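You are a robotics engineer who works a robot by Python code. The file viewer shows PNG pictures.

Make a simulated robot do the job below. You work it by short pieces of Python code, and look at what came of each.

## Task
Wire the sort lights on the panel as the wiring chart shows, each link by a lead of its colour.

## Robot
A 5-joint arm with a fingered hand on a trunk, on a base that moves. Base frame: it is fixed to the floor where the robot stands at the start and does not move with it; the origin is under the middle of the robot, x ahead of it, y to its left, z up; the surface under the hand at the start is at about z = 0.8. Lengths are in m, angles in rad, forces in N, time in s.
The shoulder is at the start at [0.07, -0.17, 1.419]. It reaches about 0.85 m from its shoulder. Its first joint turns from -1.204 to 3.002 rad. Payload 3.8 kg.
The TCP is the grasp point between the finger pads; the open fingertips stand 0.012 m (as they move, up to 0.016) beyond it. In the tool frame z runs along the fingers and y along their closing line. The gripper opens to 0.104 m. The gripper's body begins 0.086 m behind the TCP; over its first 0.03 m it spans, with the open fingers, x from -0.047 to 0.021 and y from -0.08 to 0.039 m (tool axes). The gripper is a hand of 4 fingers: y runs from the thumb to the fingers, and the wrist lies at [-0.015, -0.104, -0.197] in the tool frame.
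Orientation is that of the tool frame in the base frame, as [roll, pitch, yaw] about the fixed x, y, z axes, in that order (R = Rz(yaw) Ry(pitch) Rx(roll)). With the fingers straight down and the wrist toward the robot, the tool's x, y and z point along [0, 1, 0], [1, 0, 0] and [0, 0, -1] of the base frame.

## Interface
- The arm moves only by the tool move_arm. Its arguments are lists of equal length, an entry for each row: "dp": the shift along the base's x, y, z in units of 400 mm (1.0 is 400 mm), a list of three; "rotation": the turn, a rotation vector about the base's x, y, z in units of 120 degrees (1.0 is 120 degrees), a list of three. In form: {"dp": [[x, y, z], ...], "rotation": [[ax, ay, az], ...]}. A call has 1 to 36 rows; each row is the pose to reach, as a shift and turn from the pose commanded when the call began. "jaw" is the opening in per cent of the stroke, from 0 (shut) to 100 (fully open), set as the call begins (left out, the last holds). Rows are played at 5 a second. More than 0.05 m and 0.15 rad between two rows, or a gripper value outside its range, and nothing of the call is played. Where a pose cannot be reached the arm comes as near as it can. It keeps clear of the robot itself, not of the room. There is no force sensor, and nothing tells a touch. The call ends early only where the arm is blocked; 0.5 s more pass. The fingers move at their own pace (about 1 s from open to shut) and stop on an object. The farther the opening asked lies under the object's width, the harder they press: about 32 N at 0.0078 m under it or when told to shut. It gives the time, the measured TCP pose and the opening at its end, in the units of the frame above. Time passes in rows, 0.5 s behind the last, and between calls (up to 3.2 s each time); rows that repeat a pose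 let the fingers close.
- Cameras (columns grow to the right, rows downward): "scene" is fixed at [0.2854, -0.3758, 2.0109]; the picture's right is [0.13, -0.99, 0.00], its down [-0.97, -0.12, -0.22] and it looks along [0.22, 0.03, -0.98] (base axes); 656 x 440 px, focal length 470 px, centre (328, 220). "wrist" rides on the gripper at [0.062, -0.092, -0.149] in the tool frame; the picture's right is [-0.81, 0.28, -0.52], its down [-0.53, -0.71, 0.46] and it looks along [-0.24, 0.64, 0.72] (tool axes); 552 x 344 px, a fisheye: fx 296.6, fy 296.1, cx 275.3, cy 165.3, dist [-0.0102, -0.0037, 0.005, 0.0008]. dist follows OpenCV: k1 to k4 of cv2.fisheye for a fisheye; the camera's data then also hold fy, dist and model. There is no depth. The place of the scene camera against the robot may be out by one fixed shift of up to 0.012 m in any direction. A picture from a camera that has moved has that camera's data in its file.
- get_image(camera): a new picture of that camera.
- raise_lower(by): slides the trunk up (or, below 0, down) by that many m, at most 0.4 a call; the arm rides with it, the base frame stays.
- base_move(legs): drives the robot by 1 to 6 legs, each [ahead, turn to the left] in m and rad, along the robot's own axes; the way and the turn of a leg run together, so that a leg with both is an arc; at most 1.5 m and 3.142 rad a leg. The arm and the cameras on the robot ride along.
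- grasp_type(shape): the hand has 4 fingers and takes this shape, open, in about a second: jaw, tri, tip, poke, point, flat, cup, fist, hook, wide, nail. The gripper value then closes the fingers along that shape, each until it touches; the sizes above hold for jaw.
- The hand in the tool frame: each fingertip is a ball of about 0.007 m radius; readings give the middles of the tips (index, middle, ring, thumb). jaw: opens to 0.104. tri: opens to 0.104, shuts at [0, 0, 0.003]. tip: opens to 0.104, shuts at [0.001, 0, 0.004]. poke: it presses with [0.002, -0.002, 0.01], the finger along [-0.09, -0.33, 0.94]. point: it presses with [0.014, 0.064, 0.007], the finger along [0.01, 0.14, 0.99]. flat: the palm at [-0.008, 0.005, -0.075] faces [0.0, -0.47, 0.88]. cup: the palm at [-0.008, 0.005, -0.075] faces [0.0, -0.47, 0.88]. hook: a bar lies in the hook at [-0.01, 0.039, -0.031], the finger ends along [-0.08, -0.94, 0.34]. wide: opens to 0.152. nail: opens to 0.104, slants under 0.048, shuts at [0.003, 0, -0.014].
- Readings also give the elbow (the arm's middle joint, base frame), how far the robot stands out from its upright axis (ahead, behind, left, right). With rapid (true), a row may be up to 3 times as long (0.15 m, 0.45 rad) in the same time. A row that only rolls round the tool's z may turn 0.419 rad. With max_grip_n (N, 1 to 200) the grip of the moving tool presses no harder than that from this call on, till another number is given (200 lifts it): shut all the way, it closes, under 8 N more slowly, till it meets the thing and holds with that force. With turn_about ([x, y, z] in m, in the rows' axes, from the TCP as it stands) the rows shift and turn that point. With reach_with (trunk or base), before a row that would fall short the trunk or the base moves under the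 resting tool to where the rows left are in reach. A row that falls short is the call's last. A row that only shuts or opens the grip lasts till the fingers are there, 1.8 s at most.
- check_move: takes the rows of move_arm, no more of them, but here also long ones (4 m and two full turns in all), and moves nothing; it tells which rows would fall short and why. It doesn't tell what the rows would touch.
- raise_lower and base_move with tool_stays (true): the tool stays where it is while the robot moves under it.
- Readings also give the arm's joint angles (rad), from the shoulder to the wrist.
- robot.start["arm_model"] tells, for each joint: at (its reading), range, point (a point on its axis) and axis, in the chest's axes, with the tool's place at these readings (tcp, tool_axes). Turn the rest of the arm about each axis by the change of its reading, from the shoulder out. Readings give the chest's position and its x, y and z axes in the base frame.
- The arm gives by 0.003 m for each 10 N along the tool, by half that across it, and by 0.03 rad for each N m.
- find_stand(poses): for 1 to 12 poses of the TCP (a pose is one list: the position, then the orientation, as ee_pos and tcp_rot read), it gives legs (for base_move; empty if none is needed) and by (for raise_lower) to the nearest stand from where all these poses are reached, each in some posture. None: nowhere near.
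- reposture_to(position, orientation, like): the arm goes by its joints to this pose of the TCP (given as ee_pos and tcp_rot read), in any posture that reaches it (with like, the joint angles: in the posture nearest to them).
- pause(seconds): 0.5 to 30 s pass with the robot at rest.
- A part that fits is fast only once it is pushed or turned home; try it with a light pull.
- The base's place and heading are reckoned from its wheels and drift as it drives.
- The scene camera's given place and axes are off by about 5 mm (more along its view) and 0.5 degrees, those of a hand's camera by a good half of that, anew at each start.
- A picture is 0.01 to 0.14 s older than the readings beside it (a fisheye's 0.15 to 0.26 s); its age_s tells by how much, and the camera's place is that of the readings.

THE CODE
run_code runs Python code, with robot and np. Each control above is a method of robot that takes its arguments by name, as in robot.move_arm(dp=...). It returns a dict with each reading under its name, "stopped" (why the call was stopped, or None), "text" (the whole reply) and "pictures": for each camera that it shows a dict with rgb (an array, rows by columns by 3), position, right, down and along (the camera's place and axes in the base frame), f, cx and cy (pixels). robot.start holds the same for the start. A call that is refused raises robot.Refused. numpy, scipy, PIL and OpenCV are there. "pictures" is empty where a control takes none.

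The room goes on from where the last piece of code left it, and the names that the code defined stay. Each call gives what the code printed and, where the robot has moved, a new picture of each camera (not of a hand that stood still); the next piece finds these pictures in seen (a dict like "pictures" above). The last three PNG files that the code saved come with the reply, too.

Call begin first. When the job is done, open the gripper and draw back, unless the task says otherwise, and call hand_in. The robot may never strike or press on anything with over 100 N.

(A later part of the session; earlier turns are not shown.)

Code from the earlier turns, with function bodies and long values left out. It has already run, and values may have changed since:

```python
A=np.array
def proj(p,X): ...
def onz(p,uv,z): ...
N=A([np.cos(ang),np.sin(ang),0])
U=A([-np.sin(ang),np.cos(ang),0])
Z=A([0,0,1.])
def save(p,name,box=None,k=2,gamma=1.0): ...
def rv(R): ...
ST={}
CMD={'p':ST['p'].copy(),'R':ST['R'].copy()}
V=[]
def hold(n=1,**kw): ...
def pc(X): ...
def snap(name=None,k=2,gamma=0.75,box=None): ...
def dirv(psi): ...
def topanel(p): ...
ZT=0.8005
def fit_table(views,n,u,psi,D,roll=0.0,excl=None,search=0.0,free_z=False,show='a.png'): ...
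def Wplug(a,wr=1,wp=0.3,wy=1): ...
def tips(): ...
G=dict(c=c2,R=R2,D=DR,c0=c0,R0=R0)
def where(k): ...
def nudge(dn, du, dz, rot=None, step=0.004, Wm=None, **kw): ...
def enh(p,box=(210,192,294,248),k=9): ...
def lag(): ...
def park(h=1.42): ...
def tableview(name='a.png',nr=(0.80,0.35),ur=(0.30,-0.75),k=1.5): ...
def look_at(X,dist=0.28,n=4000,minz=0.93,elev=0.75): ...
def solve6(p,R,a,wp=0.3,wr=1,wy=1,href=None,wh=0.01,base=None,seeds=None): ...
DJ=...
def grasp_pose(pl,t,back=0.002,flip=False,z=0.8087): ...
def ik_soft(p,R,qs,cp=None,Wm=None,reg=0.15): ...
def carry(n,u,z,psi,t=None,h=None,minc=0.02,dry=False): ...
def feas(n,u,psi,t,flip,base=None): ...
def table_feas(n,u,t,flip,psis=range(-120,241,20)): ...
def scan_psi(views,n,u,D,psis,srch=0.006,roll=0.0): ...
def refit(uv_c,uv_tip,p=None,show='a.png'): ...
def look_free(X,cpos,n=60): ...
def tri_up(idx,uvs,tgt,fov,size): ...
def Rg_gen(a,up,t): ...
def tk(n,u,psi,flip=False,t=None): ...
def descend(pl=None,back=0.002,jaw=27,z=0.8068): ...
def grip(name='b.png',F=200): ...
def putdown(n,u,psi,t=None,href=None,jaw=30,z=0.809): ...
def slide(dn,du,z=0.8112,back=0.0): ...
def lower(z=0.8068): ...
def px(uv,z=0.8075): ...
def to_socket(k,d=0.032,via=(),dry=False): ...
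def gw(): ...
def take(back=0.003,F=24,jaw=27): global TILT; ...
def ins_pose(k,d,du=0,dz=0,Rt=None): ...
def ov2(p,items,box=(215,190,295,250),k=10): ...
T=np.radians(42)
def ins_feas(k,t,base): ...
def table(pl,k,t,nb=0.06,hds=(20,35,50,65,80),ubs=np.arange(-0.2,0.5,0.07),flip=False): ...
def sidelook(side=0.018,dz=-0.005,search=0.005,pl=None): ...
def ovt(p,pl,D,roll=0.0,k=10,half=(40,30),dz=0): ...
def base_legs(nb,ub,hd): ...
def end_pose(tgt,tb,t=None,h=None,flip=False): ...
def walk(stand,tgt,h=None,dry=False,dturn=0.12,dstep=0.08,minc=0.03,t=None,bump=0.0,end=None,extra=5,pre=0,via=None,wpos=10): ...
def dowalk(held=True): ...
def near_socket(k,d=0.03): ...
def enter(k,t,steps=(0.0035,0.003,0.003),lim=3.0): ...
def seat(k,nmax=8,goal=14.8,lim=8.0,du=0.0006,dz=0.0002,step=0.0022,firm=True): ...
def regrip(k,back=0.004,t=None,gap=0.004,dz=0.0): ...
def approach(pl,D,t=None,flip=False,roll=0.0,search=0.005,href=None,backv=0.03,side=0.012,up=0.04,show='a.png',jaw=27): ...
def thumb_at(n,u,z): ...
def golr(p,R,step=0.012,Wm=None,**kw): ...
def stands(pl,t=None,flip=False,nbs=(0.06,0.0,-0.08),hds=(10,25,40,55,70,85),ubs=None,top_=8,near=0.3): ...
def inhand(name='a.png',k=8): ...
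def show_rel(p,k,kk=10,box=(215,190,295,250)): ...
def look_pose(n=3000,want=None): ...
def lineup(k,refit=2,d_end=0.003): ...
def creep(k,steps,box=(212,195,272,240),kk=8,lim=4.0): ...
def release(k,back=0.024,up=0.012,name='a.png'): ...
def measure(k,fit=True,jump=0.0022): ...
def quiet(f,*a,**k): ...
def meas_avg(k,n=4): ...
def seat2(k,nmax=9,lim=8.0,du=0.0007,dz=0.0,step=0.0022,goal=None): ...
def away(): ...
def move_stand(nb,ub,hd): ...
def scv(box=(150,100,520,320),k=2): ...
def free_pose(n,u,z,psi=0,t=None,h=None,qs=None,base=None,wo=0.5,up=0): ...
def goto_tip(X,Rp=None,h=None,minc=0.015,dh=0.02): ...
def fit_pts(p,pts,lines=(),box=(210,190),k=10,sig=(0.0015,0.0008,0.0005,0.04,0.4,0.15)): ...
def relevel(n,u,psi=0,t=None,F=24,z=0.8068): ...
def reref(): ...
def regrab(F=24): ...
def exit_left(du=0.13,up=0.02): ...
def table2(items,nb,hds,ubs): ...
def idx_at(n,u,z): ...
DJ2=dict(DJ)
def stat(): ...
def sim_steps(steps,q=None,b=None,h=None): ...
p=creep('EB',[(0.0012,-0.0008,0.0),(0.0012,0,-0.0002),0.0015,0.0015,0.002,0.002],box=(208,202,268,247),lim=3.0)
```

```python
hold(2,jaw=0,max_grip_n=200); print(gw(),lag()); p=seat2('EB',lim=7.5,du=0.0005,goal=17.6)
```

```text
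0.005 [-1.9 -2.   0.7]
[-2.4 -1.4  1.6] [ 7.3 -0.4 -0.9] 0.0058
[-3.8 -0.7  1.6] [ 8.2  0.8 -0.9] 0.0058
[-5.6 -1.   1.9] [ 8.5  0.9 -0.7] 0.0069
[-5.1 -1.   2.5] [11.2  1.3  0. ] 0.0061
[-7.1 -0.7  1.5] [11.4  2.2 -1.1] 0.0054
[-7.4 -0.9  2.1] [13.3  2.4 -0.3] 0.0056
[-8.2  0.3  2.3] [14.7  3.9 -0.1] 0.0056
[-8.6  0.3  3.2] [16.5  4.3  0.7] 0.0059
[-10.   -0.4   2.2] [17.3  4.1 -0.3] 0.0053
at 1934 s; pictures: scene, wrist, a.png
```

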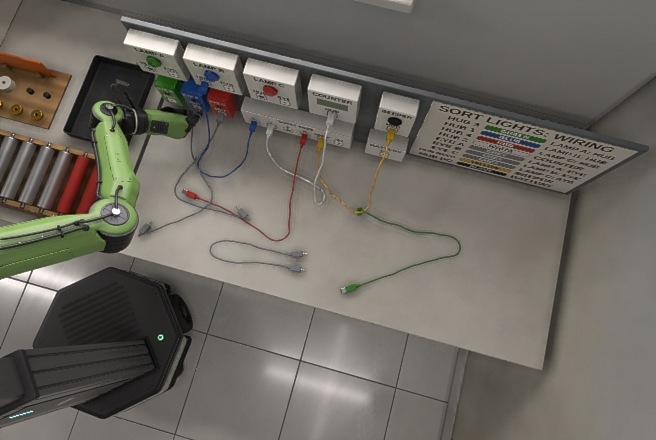

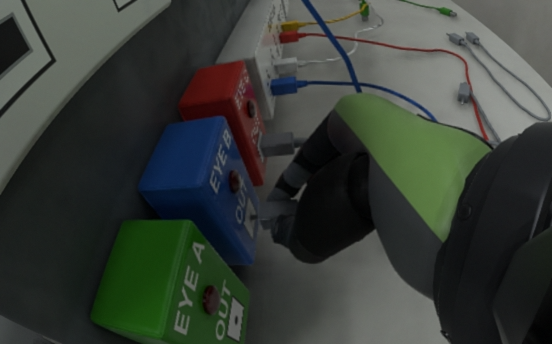

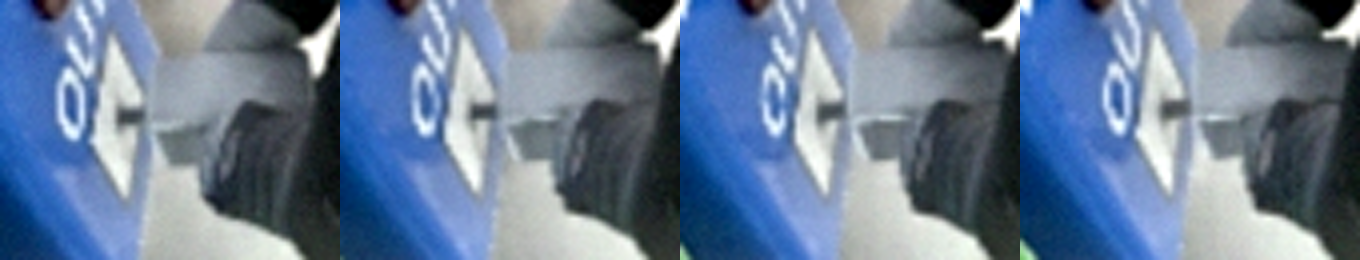

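```python
g=regrip('EB',gap=0.005); hold(1); p=snap(); save(enh(p,box=(205,185,300,260),k=8),'a.png',k=1)
```

```text
seen ['EA'] shift [-0.7 -0.2 -0.2]
EB gap mm 6.3 off [ 0.1 -0.1] pitch,yaw [-0.  -0.4] cost 0.2
regripped 0.006 [-1.1 -1.1  0.9] (array([ 7.3, -1.2,  1.2]), array([-2.2, -1.9, -0.3]))
at 1942 s; pictures: scene, wrist, b.png, a.png
```

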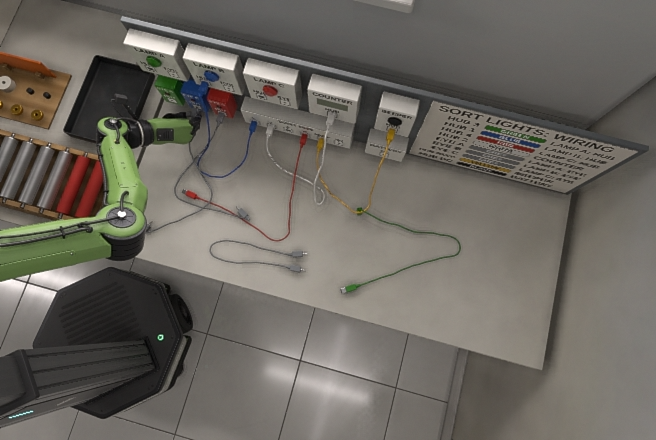

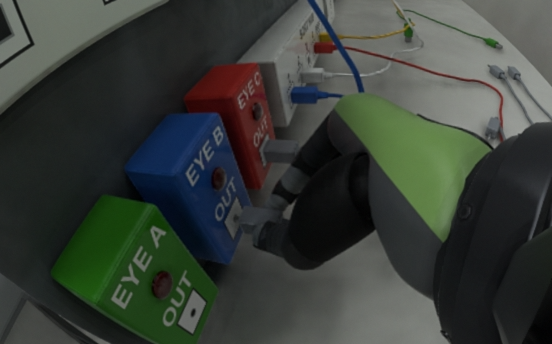

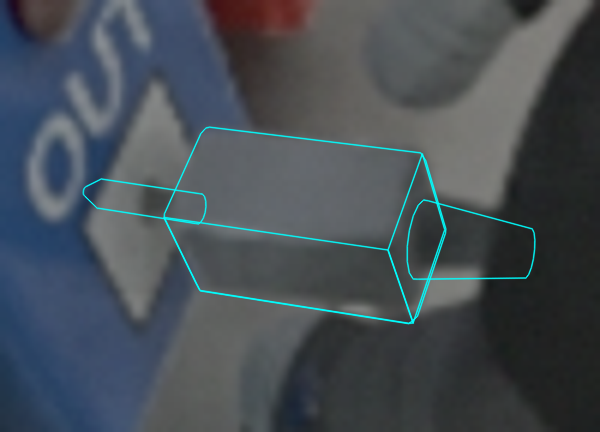

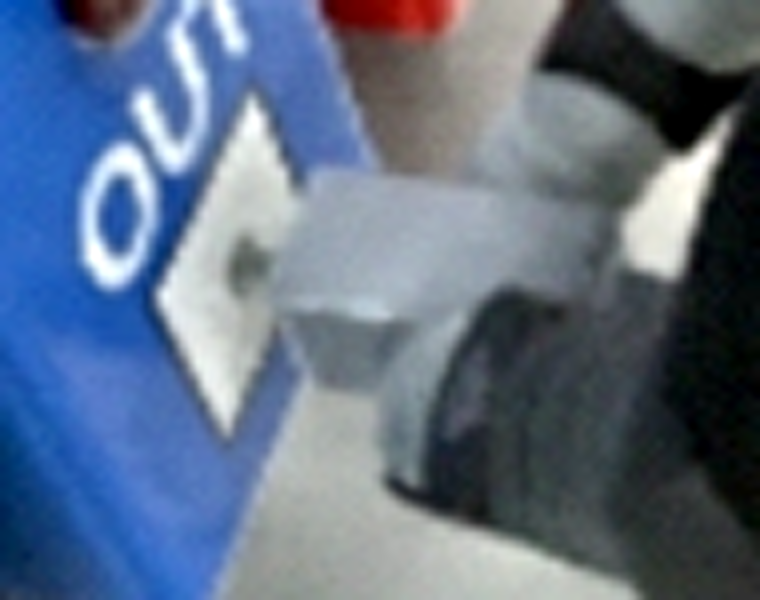

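```python
p=seat2('EB',lim=8.5,du=0.0006,goal=18.2)
```

```text
[-2.1 -1.9  1. ] [ 8.6 -1.4  1.3] 0.006
[-4.6 -2.2  0.8] [ 8.2 -1.1  1. ] 0.006
[-4.9 -2.9  0.3] [10.2 -1.5  0.5] 0.0069
[-5.8 -2.3 -0.6] [11.4 -0.4 -0.2] 0.0069
[-5.3 -2.8  0.5] [14.1 -0.3  0.8] 0.0064
[-6.7 -2.9  0.4] [15.   0.2  0.7] 0.0069
[-8.8 -2.8  2.3] [15.1  0.8  2.5] 0.0078
[-9.9 -4.   1.3] [16.2  0.2  1.5] 0.0078
at 1946 s; pictures: scene, wrist, a.png
```

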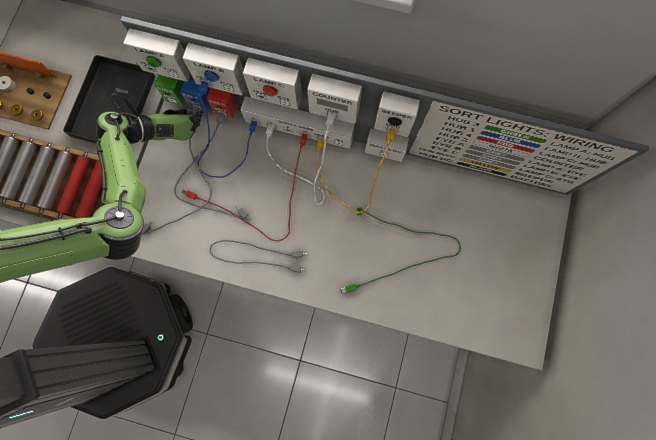

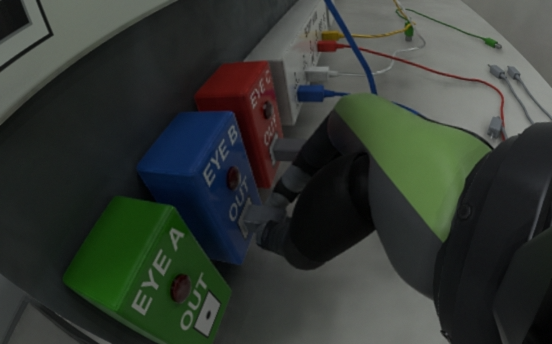

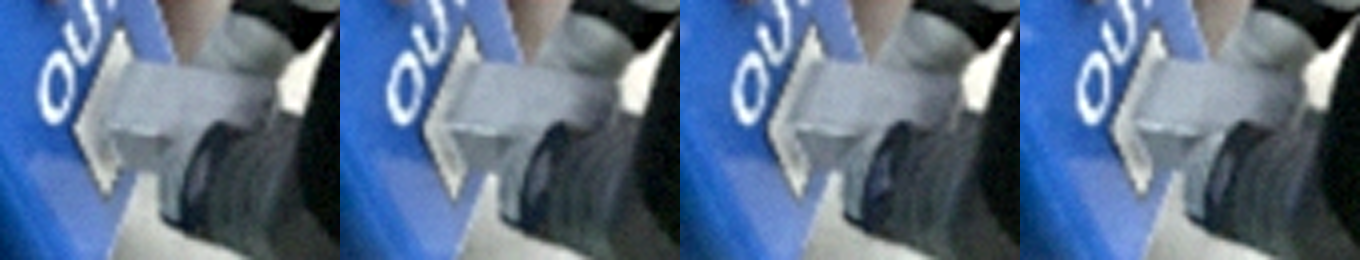

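```python
p,x=release('EB')
```

```text
unloaded [-2.3 -1.3  0.2]
 seen ['EA'] shift [0.1 0.  0. ]
EB gap mm -0.3 off [-0.  0.] pitch,yaw [ 0.3 -0. ] cost 0.28
at 1950 s; pictures: scene, wrist, a.png, b.png
```

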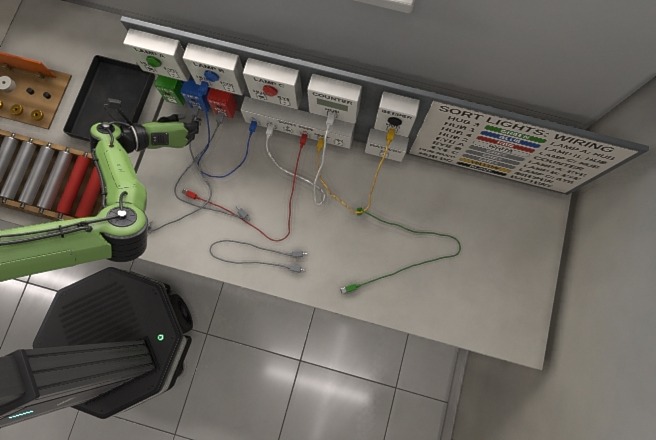

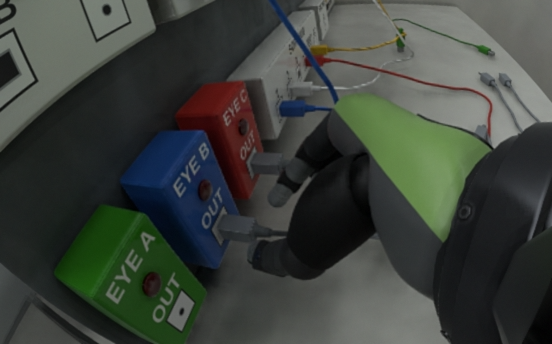

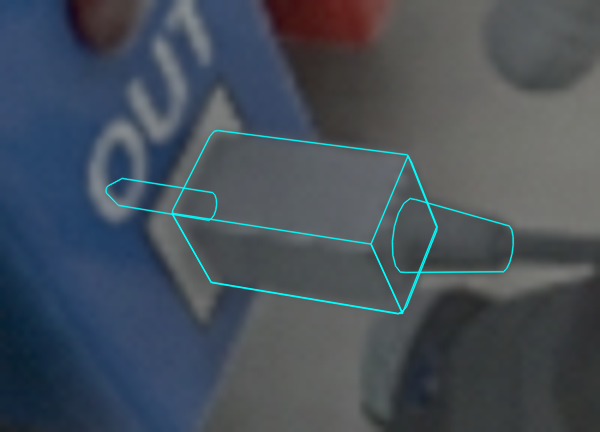

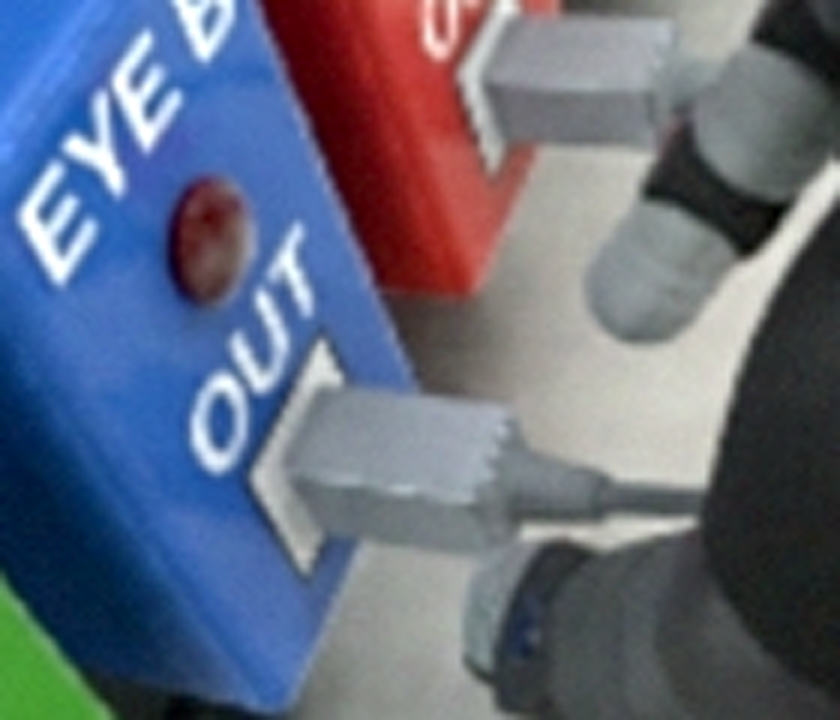

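```python
exit_left(du=0.035); away(); tableview()
```

```text
Traceback (most recent call last):
  File "code194", line 4, in away
    golr(CMD['p']-0.05*N+(dz-up)*Z,CMD['R'],step=0.02,Wm=np.eye(3)); trunk(max(1.45,ST['cp'][2])); return goq2(QP,minc=0.06)
    ~~~~^^^^^^^^^^^^^^^^^^^^^^^^^^^^^^^^^^^^^^^^^^^^^^^^^^^^^^^^^^^
  File "code147", line 4, in golr
    if gol(p,R,step,Wm,**kw): return True
       ~~~^^^^^^^^^^^^^^^^^^
  File "code36", line 37, in gol
    def gol(p,R,step=0.012,Wm=None,**kw): return play(line(p,R,step,Wm),**kw)
                                                      ~~~~^^^^^^^^^^^^^
  File "code36", line 34, in line
    if np.linalg.norm(a-pk)>0.003: raise RuntimeError(f'unreachable {np.linalg.norm(a-pk)}')
                                   ^^^^^^^^^^^^^^^^^^^^^^^^^^^^^^^^^^^^^^^^^^^^^^^^^^^^^^^^^
RuntimeError: unreachable 0.005250982355148671
at 1958 s; pictures: scene, wrist
```

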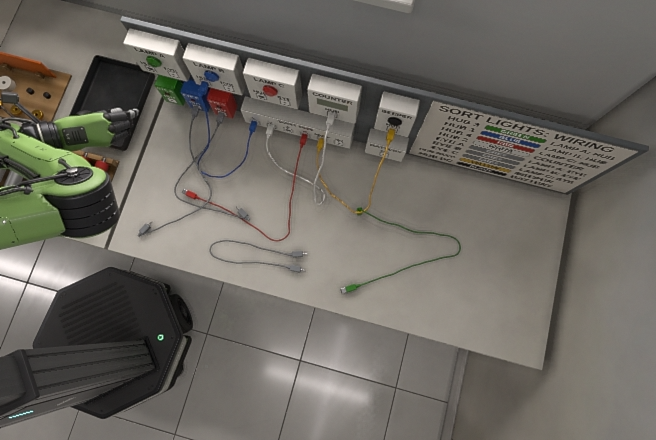

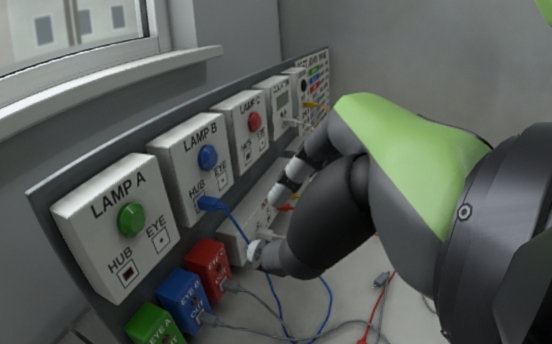

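```python
stat(); s=tableview(ur=(0.32,-0.35),k=2.2)
c=pc(onz(s,[(146,229)],0.8075))[0]; print(c)
L=stands((c[0],c[1],130),nbs=(0.06,0.0,-0.08,-0.16))
```

```text
tool [0.632 0.178 1.099] base [0.06  0.42  1.416] 41.1 gw 0.0273
[0.4379 0.1801 0.8075]
202 stands
cost 0.58 nb 0.000 ub -0.070 hd 85.0 | h 1.416 q [-0.57, 0.64, 1.22, 0.27, 1.65] s [0.8, 1.2, -1.6] r [-0.4, 0.6, 0.7]
cost 0.61 nb 0.000 ub -0.120 hd 85.0 | h 1.370 q [-0.58, 0.73, 1.44, 0.06, 1.75] s [0.6, 1.7, -1.5] r [-0.5, 0.6, 0.6]
cost 0.62 nb 0.060 ub -0.120 hd 85.0 | h 1.396 q [-0.56, 0.56, 1.48, 0.01, 1.58] s [0.4, 1.2, -1.0] r [-0.4, 0.6, 0.7]
cost 0.62 nb -0.080 ub -0.020 hd 85.0 | h 1.401 q [-0.59, 0.76, 0.97, 0.53, 1.77] s [1.5, 1.1, -2.4] r [-0.2, 0.6, 0.7]
cost 0.63 nb -0.080 ub 0.030 hd 85.0 | h 1.418 q [-0.58, 0.71, 0.8, 0.69, 1.73] s [-1.7, -0.6, 2.6] r [0.1, -0.7, -0.7]
cost 0.64 nb 0.000 ub 0.230 hd 70.0 | h 1.400 q [-0.84, 0.7, 0.99, 0.84, 1.54] s [1.0, -0.1, -3.0] r [0.2, 0.7, 0.7]
cost 0.64 nb 0.060 ub 0.230 hd 70.0 | h 1.414 q [-0.89, 0.59, 1.09, 0.77, 1.44] s [-0.4, -0.1, 2.7] r [-0.1, -0.6, -0.8]
cost 0.64 nb 0.060 ub 0.280 hd 70.0 | h 1.412 q [-0.89, 0.59, 0.92, 0.95, 1.43] s [-0.6, 0.4, 2.8] r [-0.2, -0.6, -0.7]
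at 1958 s; pictures: a.png
```

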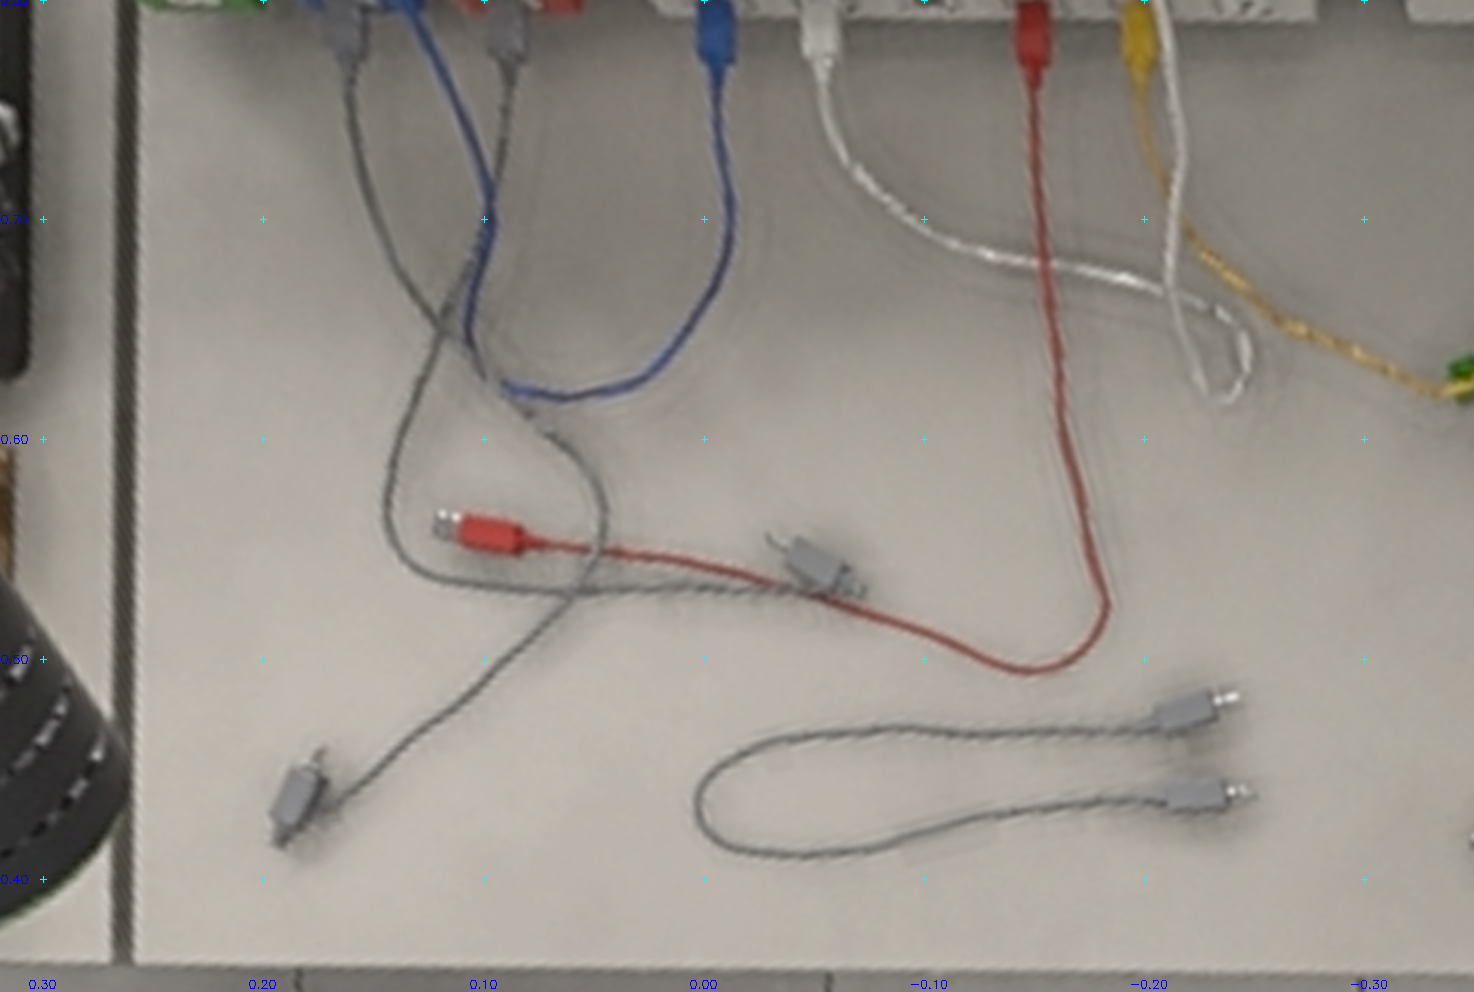

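```python
PL=(0.438,0.185,-28)
for nb in (0.0,-0.08):
    print('nb',nb); table2([PL],nb,(12,22),(0.5,0.58,0.66))
table(None,'LBe',T,nb=0.06,hds=(22,31,37),ubs=(0.26,0.35,0.44,0.52))
```

```text
nb 0.0
12 0.5 h 1.16 q [-0.27, 0.72, 2.36, -1.96, 2.66] e [14, 6, 9] c [0.32, 0.92]
12 0.58 h 1.15 q [-0.33, 0.91, 2.25, -1.96, 2.79] e [4, 1, 3] c [0.31, 0.96]
12 0.66 h 1.20 q [-0.44, 0.99, 1.98, -1.71, 2.9] e [0, 0, 0] c [0.31, 0.99]
22 0.5 h 1.21 q [-0.46, 0.81, 2.26, -1.96, 2.95] e [8, 5, 5] c [0.31, 0.91]
22 0.58 h 1.23 q [-0.5, 0.89, 2.03, -1.89, 2.95] e [-3, 5, 0] c [0.31, 0.98]
22 0.66 h 1.32 q [-0.52, 0.85, 1.62, -1.46, 2.95] e [-1, 7, 0] c [0.31, 0.99]
nb -0.08
12 0.5 -
12 0.58 -
12 0.66 h 1.14 q [-0.09, 0.94, 1.87, -1.8, 2.61] e [0, 0, 0] c [0.31, 0.99]
22 0.5 h 1.18 q [-0.2, 0.8, 2.09, -1.96, 2.78] e [8, 4, 5] c [0.31, 0.94]
22 0.58 h 1.19 q [-0.28, 0.92, 1.94, -1.89, 2.87] e [0, 0, 0] c [0.31, 0.99]
22 0.66 h 1.26 q [-0.36, 0.93, 1.62, -1.51, 2.93] e [0, 0, 0] c [0.31, 0.99]
22 0.26 - | h 1.17 q [0.57, 0.73, 1.89, -1.93, 1.91] e [6, 0, 5]
22 0.35 - | h 1.28 q [0.25, 0.87, 1.73, -1.61, 2.15] e [0, 0, 0]
22 0.44 - | h 1.40 q [0.08, 0.89, 1.37, -1.15, 2.28] e [0, 0, 0]
22 0.52 - | h 1.45 q [0.15, 0.88, 0.96, -0.78, 2.23] e [0, 0, 0]
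31 0.26 - | h 1.29 q [0.14, 0.91, 1.84, -1.78, 2.33] e [0, 0, 0]
31 0.35 - | h 1.41 q [-0.11, 0.94, 1.53, -1.31, 2.53] e [0, 0, 0]
31 0.44 - | h 1.47 q [-0.14, 0.95, 1.18, -0.95, 2.56] e [0, 0, 0]
31 0.52 - | h 1.48 q [-0.08, 0.97, 0.85, -0.66, 2.51] e [-1, -1, 0]
37 0.26 - | h 1.39 q [-0.12, 0.94, 1.69, -1.55, 2.6] e [0, 0, 0]
37 0.35 - | h 1.46 q [-0.25, 0.96, 1.4, -1.18, 2.71] e [0, 0, 0]
37 0.44 - | h 1.48 q [-0.33, 1.01, 1.15, -0.9, 2.79] e [-1, -2, 0]
37 0.52 - | h 1.48 q [-0.3, 1.03, 0.85, -0.61, 2.77] e [-2, -3, 0]
at 1958 s; pictures: none, as the robot has not moved
```

```python
table2([PL],-0.10,(22,25),(0.52,0.56))
if move_stand(-0.10,0.56,23):
    pl=approach(PL,DJ,backv=0.03,jaw=26,search=0.008)
```

```text
22 0.52 h 1.17 q [-0.15, 0.83, 2.03, -1.96, 2.75] e [6, 2, 4] c [0.31, 0.95]
22 0.56 h 1.16 q [-0.18, 0.91, 1.97, -1.96, 2.78] e [1, 0, 1] c [0.31, 0.98]
25 0.52 h 1.18 q [-0.21, 0.86, 1.99, -1.96, 2.84] e [4, 2, 2] c [0.31, 0.96]
25 0.56 h 1.19 q [-0.26, 0.91, 1.9, -1.9, 2.88] e [0, 0, 0] c [0.31, 0.98]
loc ['LAh', 'LAe', 'LBe', 'LCh', 'EA'] shift mm [ 1.4 -2.4  0.7] yaw deg -0.05 rms 0.03 sig [0.6 0.6 0.5 2.3]
loc ['LAh', 'LAe', 'LBe', 'LCh', 'EA'] shift mm [ 0.  -0.   0.7] yaw deg -0.0 rms 0.03 sig [0.6 0.6 0.5 2.3]
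stand [-0.102  0.561  1.471] 23.5
h 1.17 [-0.21  0.92  1.93 -1.95  2.82] err deg [0. 0. 0.]
plug [0.4346 0.1845 0.8072] -24.3 cost 0.14
at 1981 s; pictures: scene, wrist, a.png
```

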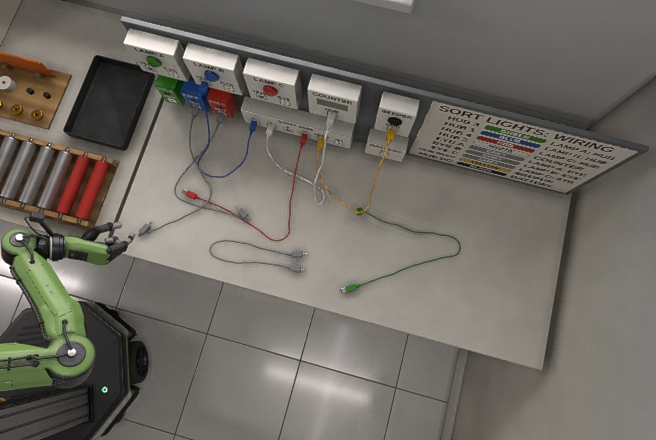

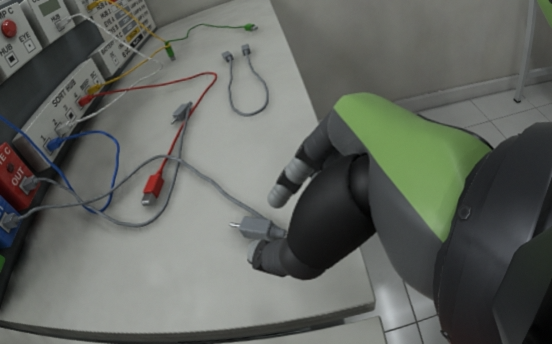

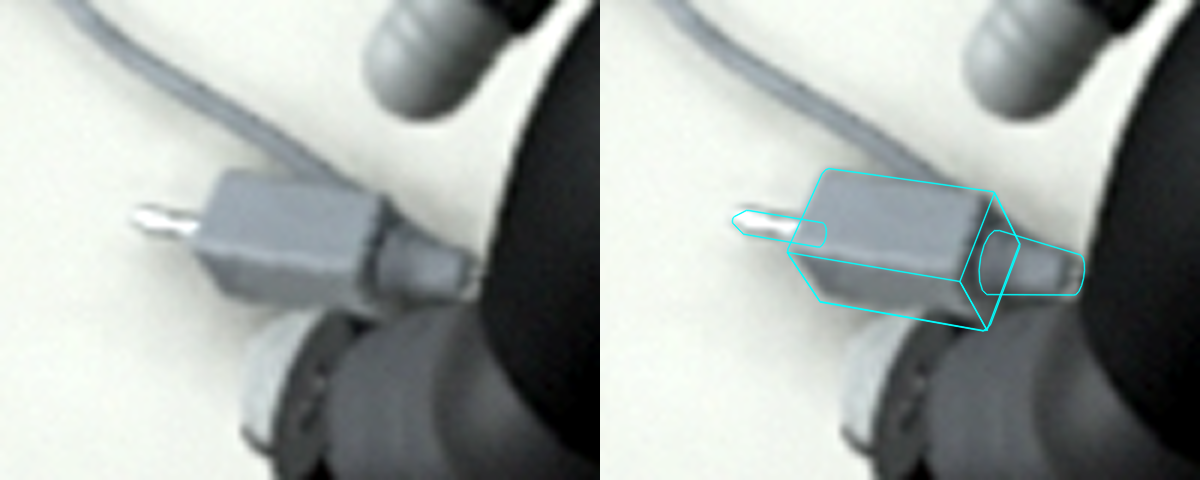

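```python
p=V[-1]; pv=topanel(p); u0=proj(pv,A([pl[0],pl[1],ZT+DJ['h']/2]))[0].astype(int); bo=u0-[50,40]
def incrop(uv,z): return pc(onz(p,[(A(uv)+0.5)/6-0.5+bo],z))[0]
def rel(X,pl): a=np.radians(pl[2]); d=X[:2]-pl[:2]; return np.round([(d[0]*np.cos(a)+d[1]*np.sin(a))*1e3,(-d[0]*np.sin(a)+d[1]*np.cos(a))*1e3],1)
for uv in [(70,10),(130,58),(200,97),(260,135),(320,178)]: print(rel(incrop(uv,0.8025),A(pl)))
for uv in [(228,170),(385,198),(362,272),(192,245)]: print('corner',rel(incrop(uv,0.814),A(pl)))
print('tip',rel(incrop((133,213),0.8072),A(pl)))
```

```text
[ 60.7 -39.4]
[ 44.9 -31.3]
[ 29.5 -25.7]
[ 16.8 -20.3]
[  4.6 -14.4]
corner [12.1 -6.6]
corner [-12.1  -5.7]
corner [-13.    5.8]
corner [12.4  6. ]
tip [28.1 -1.1]
at 1981 s; pictures: none, as the robot has not moved
```

```python
a=dirv(np.radians(-24.5)); l=np.cross(Z,a); l2=A([l@N,l@U]); a2=A([a@N,a@U])
pl=(pl[0]+0.0004*a2[0],pl[1]+0.0004*a2[1],-24.5); PL=pl
pls=(pl[0]+0.002*l2[0],pl[1]+0.002*l2[1],pl[2])
ok=descend(pls,back=-0.026,jaw=20); G['pl']=PL; hold(1); p=snap(); save(enh(p,box=(200,160,330,270),k=7),'a.png',k=1); print(ST['r']['fingertips'])
print('tips rel',[rel(pc(ST['p']+ST['R']@A(ST['r']['fingertips'][i]))[0],A(PL)) for i in (0,3)])
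```

```text
down: off mm [0.1 1.6 2. ] deg [-0.2 -0.5 -0.1] tips z [0.8081 0.8108]
[[0.0008, 0.0102, 0.0022], [-0.0079, -0.0043, -0.0495], [-0.0249, -0.0078, -0.0567], [0.0016, -0.0105, 0.0017]]
tips rel [array([25.4, -7.8]), array([25.6, 12.9])]
at 1986 s; pictures: scene, wrist, a.png
```

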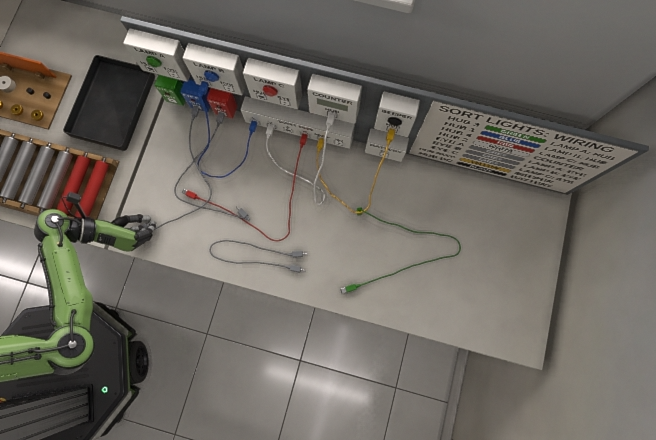

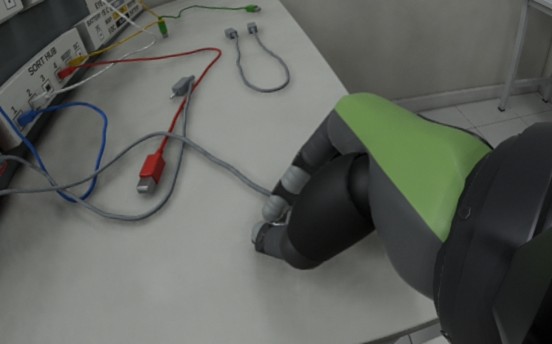

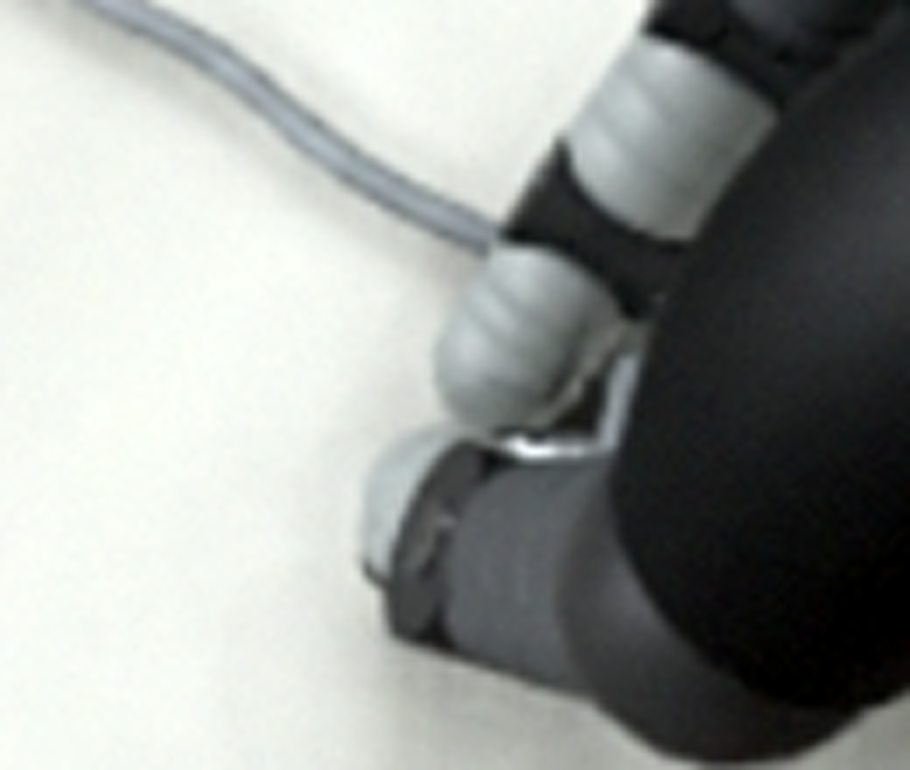

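```python
def tiprel(pl): print('tips rel',[rel(pc(ST['p']+ST['R']@A(ST['r']['fingertips'][i]))[0],A(pl)) for i in (0,3)],'z',np.round(tips()[[0,3],2],4),'gw',gw())
hold(3,jaw=24); tiprel(PL); p=snap(); save(enh(p,box=(200,160,330,270),k=7),'a.png',k=1)
```

```text
tips rel [array([24.2, -7.9]), array([25.1, 13. ])] z [0.8083 0.8092] gw 0.0059
at 1987 s; pictures: scene, wrist, a.png
```

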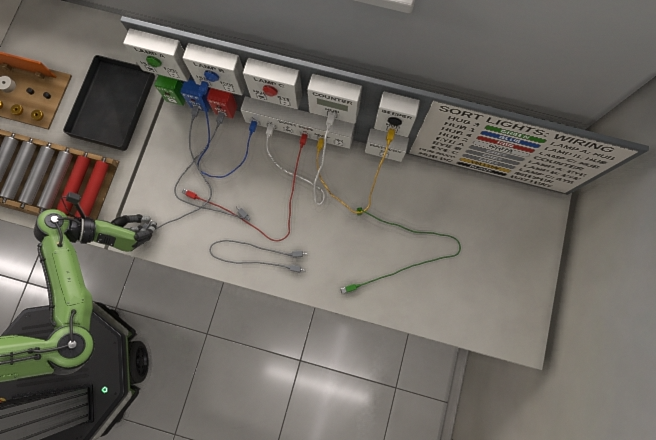

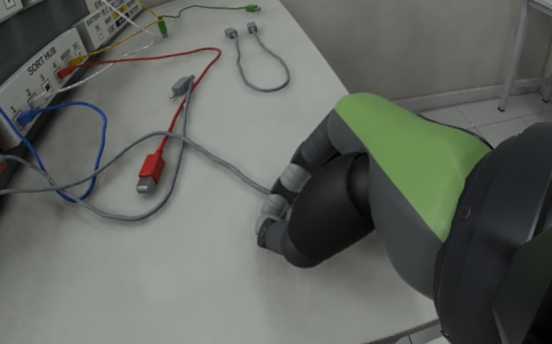

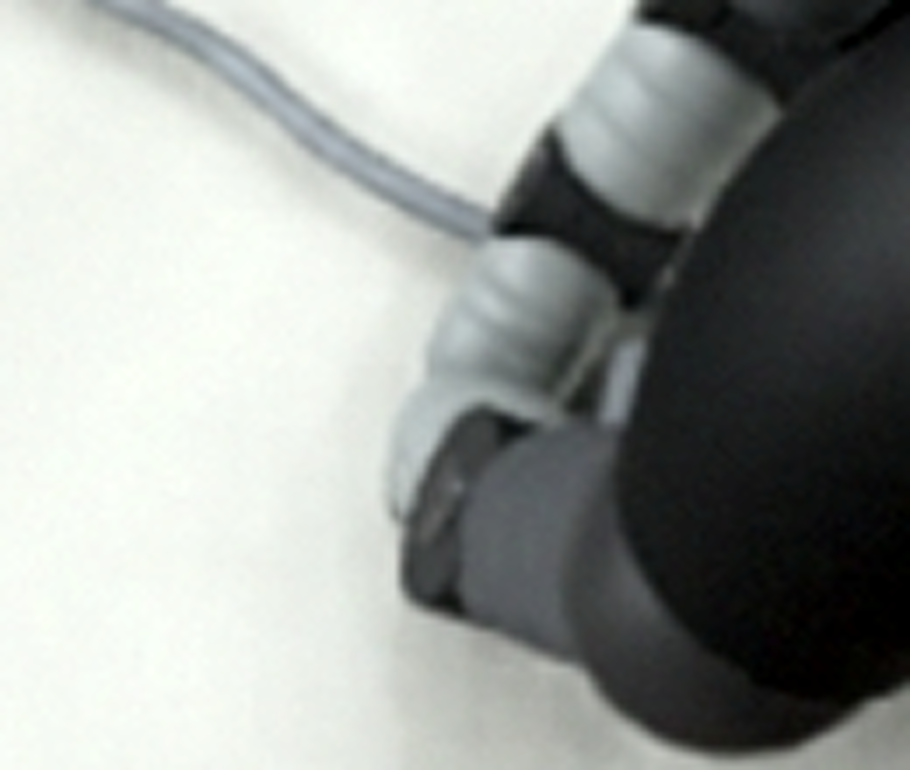

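```python
print(ST['r']['text'][:900])
hold(4,jaw=30); tiprel(PL); p=snap(); save(enh(p,box=(200,160,330,270),k=7),'a.png',k=1)
```

```text
time_s: 1987.1
ee_pos: [0.4756, 0.1324, 0.8094]
tcp_rot: [3.138, -0.734, -0.528]
grip_width: 0.0197
shape: tip
fingertips: [[0.0003, 0.0104, 0.0018], [-0.0093, -0.0037, -0.0501], [-0.0255, -0.0082, -0.0577], [0.0016, -0.0105, 0.0017]]
joint angles: [-0.19, 0.93, 0.0, 1.862, 0.0, -1.84, 2.772]
elbow: [0.1521, 0.1706, 0.9681]
joints allow a turn about the tool's z of: [0.0, 0.0]
trunk travel left (down, up): [-0.622, 0.318]
robot x, y, heading: [-0.0441, 0.5695, 0.313]
stands out: [0.413, 0.272, 0.309, 0.599]
chest position: [-0.0436, 0.5715, 1.172]
chest axes: [[0.9521, 0.3057, 0.0005], [-0.3057, 0.9521, -0.0004], [-0.0006, 0.0003, 1.0]]
tips rel [array([ 26.7, -17.9]), array([26.1, 28.3])] z [0.8102 0.8115] gw 0.0312
at 1989 s; pictures: scene, wrist, a.png
```

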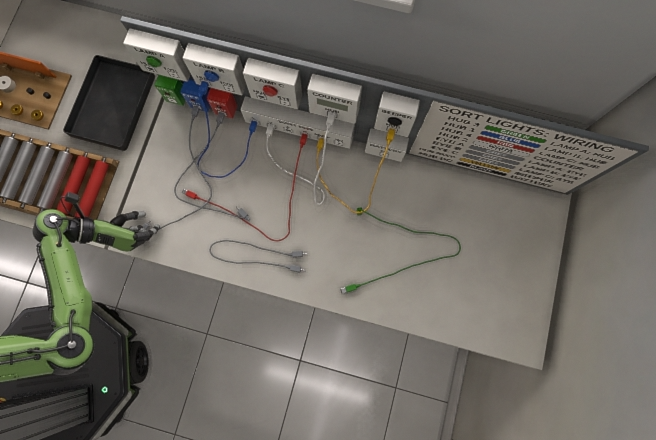

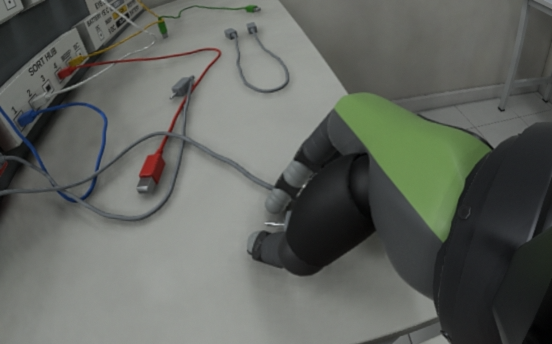

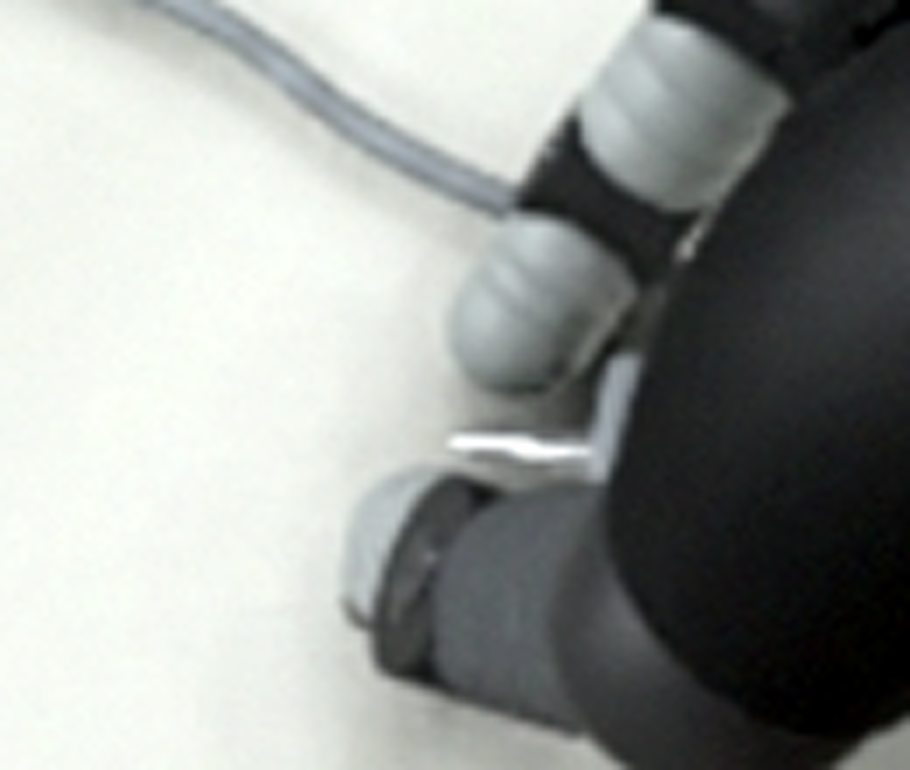

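```python
Wm=Wplug(a,1,0.6,0.7); ims=[]
golr(CMD['p']-0.0018*Z,CMD['R'],Wm=Wm); tiprel(PL)
for s_ in (0.014,0.0145):
    golr(CMD['p']-s_*a,CMD['R'],step=0.003,Wm=Wm); hold(1); tiprel(PL); p=snap(); ims.append(enh(p,box=(200,160,330,270),k=5))
save(np.hstack(ims),'a.png',k=1)
```

```text
tips rel [array([ 24.6, -22.2]), array([25.3, 35.1])] z [0.8076 0.8089] gw 0.0423
tips rel [array([ 12. , -16.1]), array([11.8, 25.9])] z [0.8092 0.8113] gw 0.027
tips rel [array([ -3.4, -18.5]), array([-4.3, 29.8])] z [0.8086 0.8098] gw 0.0333
at 1994 s; pictures: scene, wrist, a.png
```

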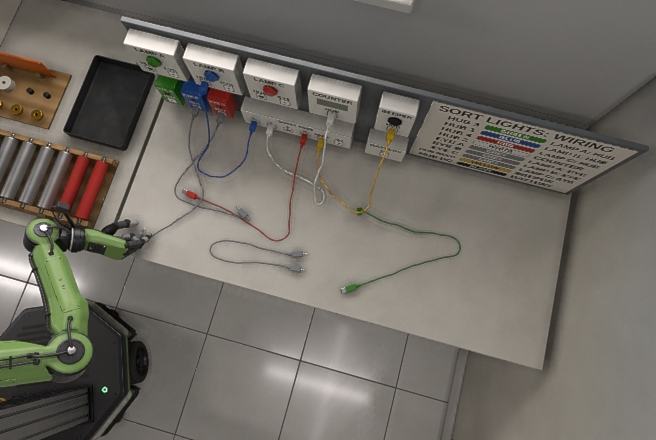

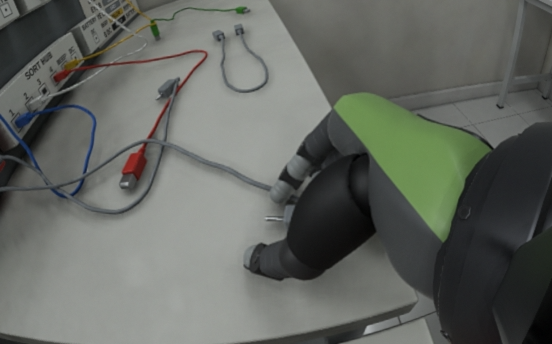

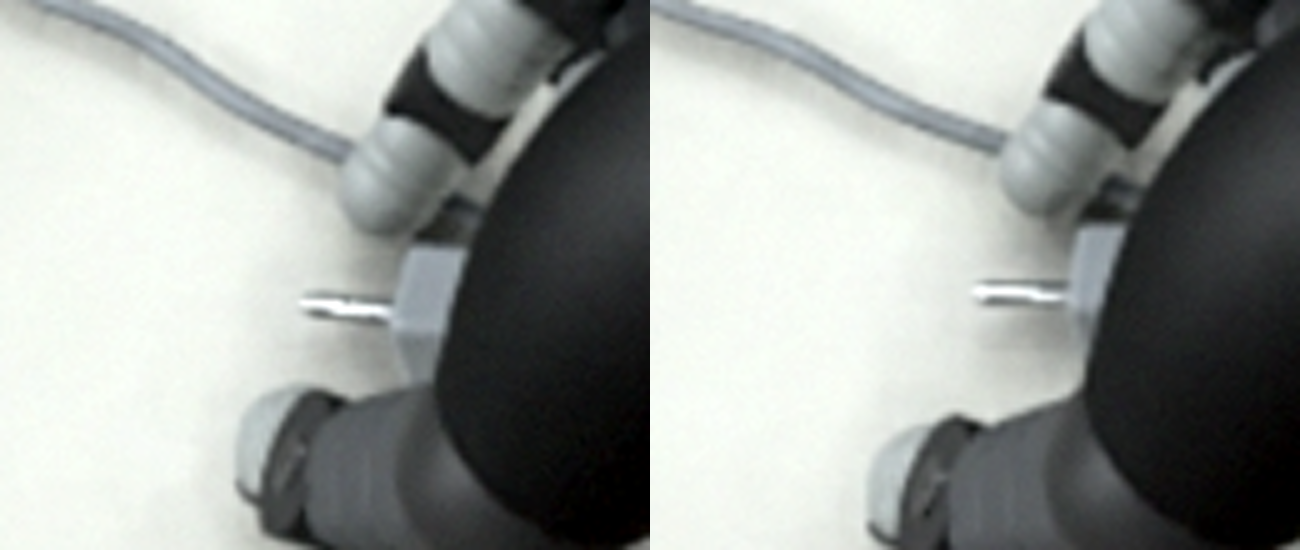

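```python
golr(CMD['p']+0.04*Z,CMD['R'],Wm=Wm); golr(CMD['p']-0.052*a+0.008*l,CMD['R'],Wm=Wm,jaw=32); hold(2); p=snap()
pl=fit_table([p],PL[0]-0.028*a2[0],PL[1]-0.028*a2[1],-20,DJ,search=0.008,show=None); save(ovt(p,pl,DJ,k=6,half=(50,40)),'a.png',k=1)
```

```text
plug [0.4115 0.1921 0.8072] -20.9 cost 0.22
at 1997 s; pictures: scene, wrist, a.png
```

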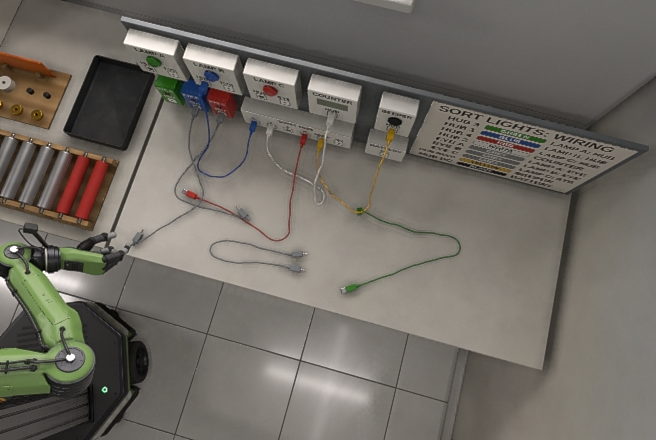

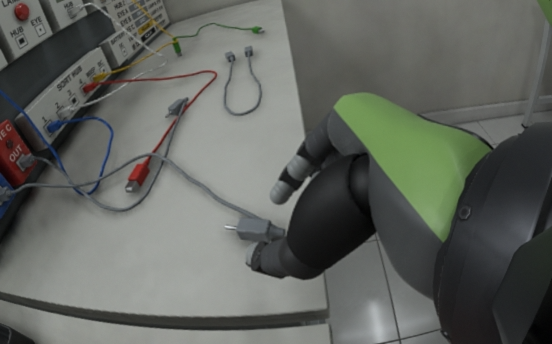

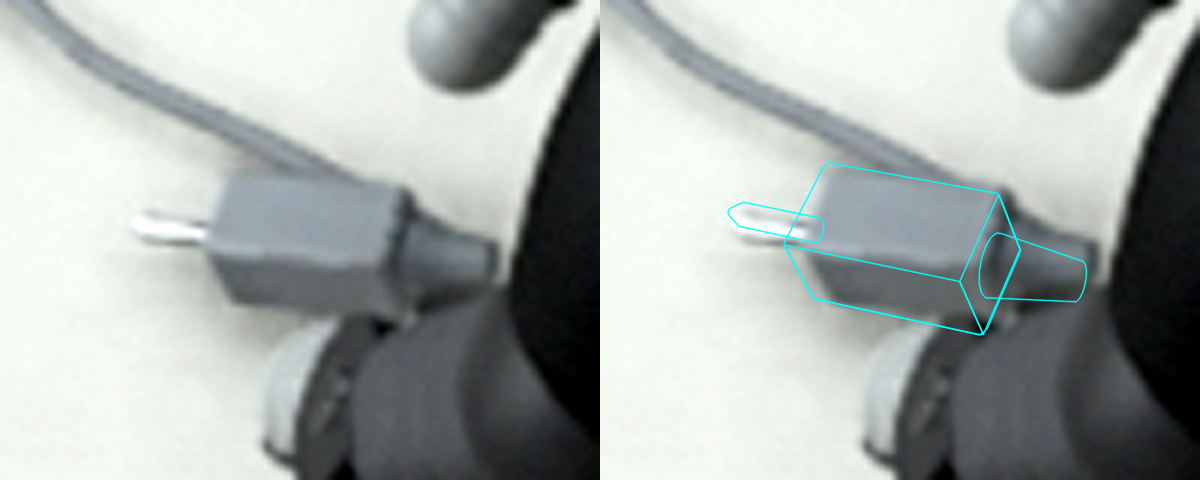

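```python
p=V[-1]; pv=topanel(p); u0=proj(pv,A([pl[0],pl[1],ZT+DJ['h']/2]))[0].astype(int); bo=u0-[50,40]
cs=A([incrop(uv,0.8145) for uv in [(228,172),(410,190),(385,265),(207,255)]]); c=cs.mean(0); t=incrop((132,222),0.8075); print(c,t,np.degrees(np.arctan2(t[1]-c[1],t[0]-c[0])))
pa=fit_table([p],c[0],c[1],-15,DJ,show=None); pb=fit_table([p],c[0],c[1],-15,DJ2,show=None)
save(np.vstack([ovt(p,pa,DJ,k=9,half=(38,24)),ovt(p,pb,DJ2,k=9,half=(38,24))]),'a.png',k=1)
for uv in [(90,57),(160,97),(230,130),(300,165),(350,187)]: print(rel(incrop(uv,0.8025),A(pb)))
```

```text
[0.409  0.1932 0.8145] [0.4365 0.1845 0.8075] -17.54785676385537
plug [0.4091 0.1921 0.8072] -13.0 cost 0.2
plug [0.4093 0.1939 0.8078] -16.4 cost 0.18
[ 51.8 -33.8]
[ 36.6 -27.4]
[ 23.  -22.7]
[ 10.  -17.8]
[  1.4 -15. ]
at 1997 s; pictures: a.png
```

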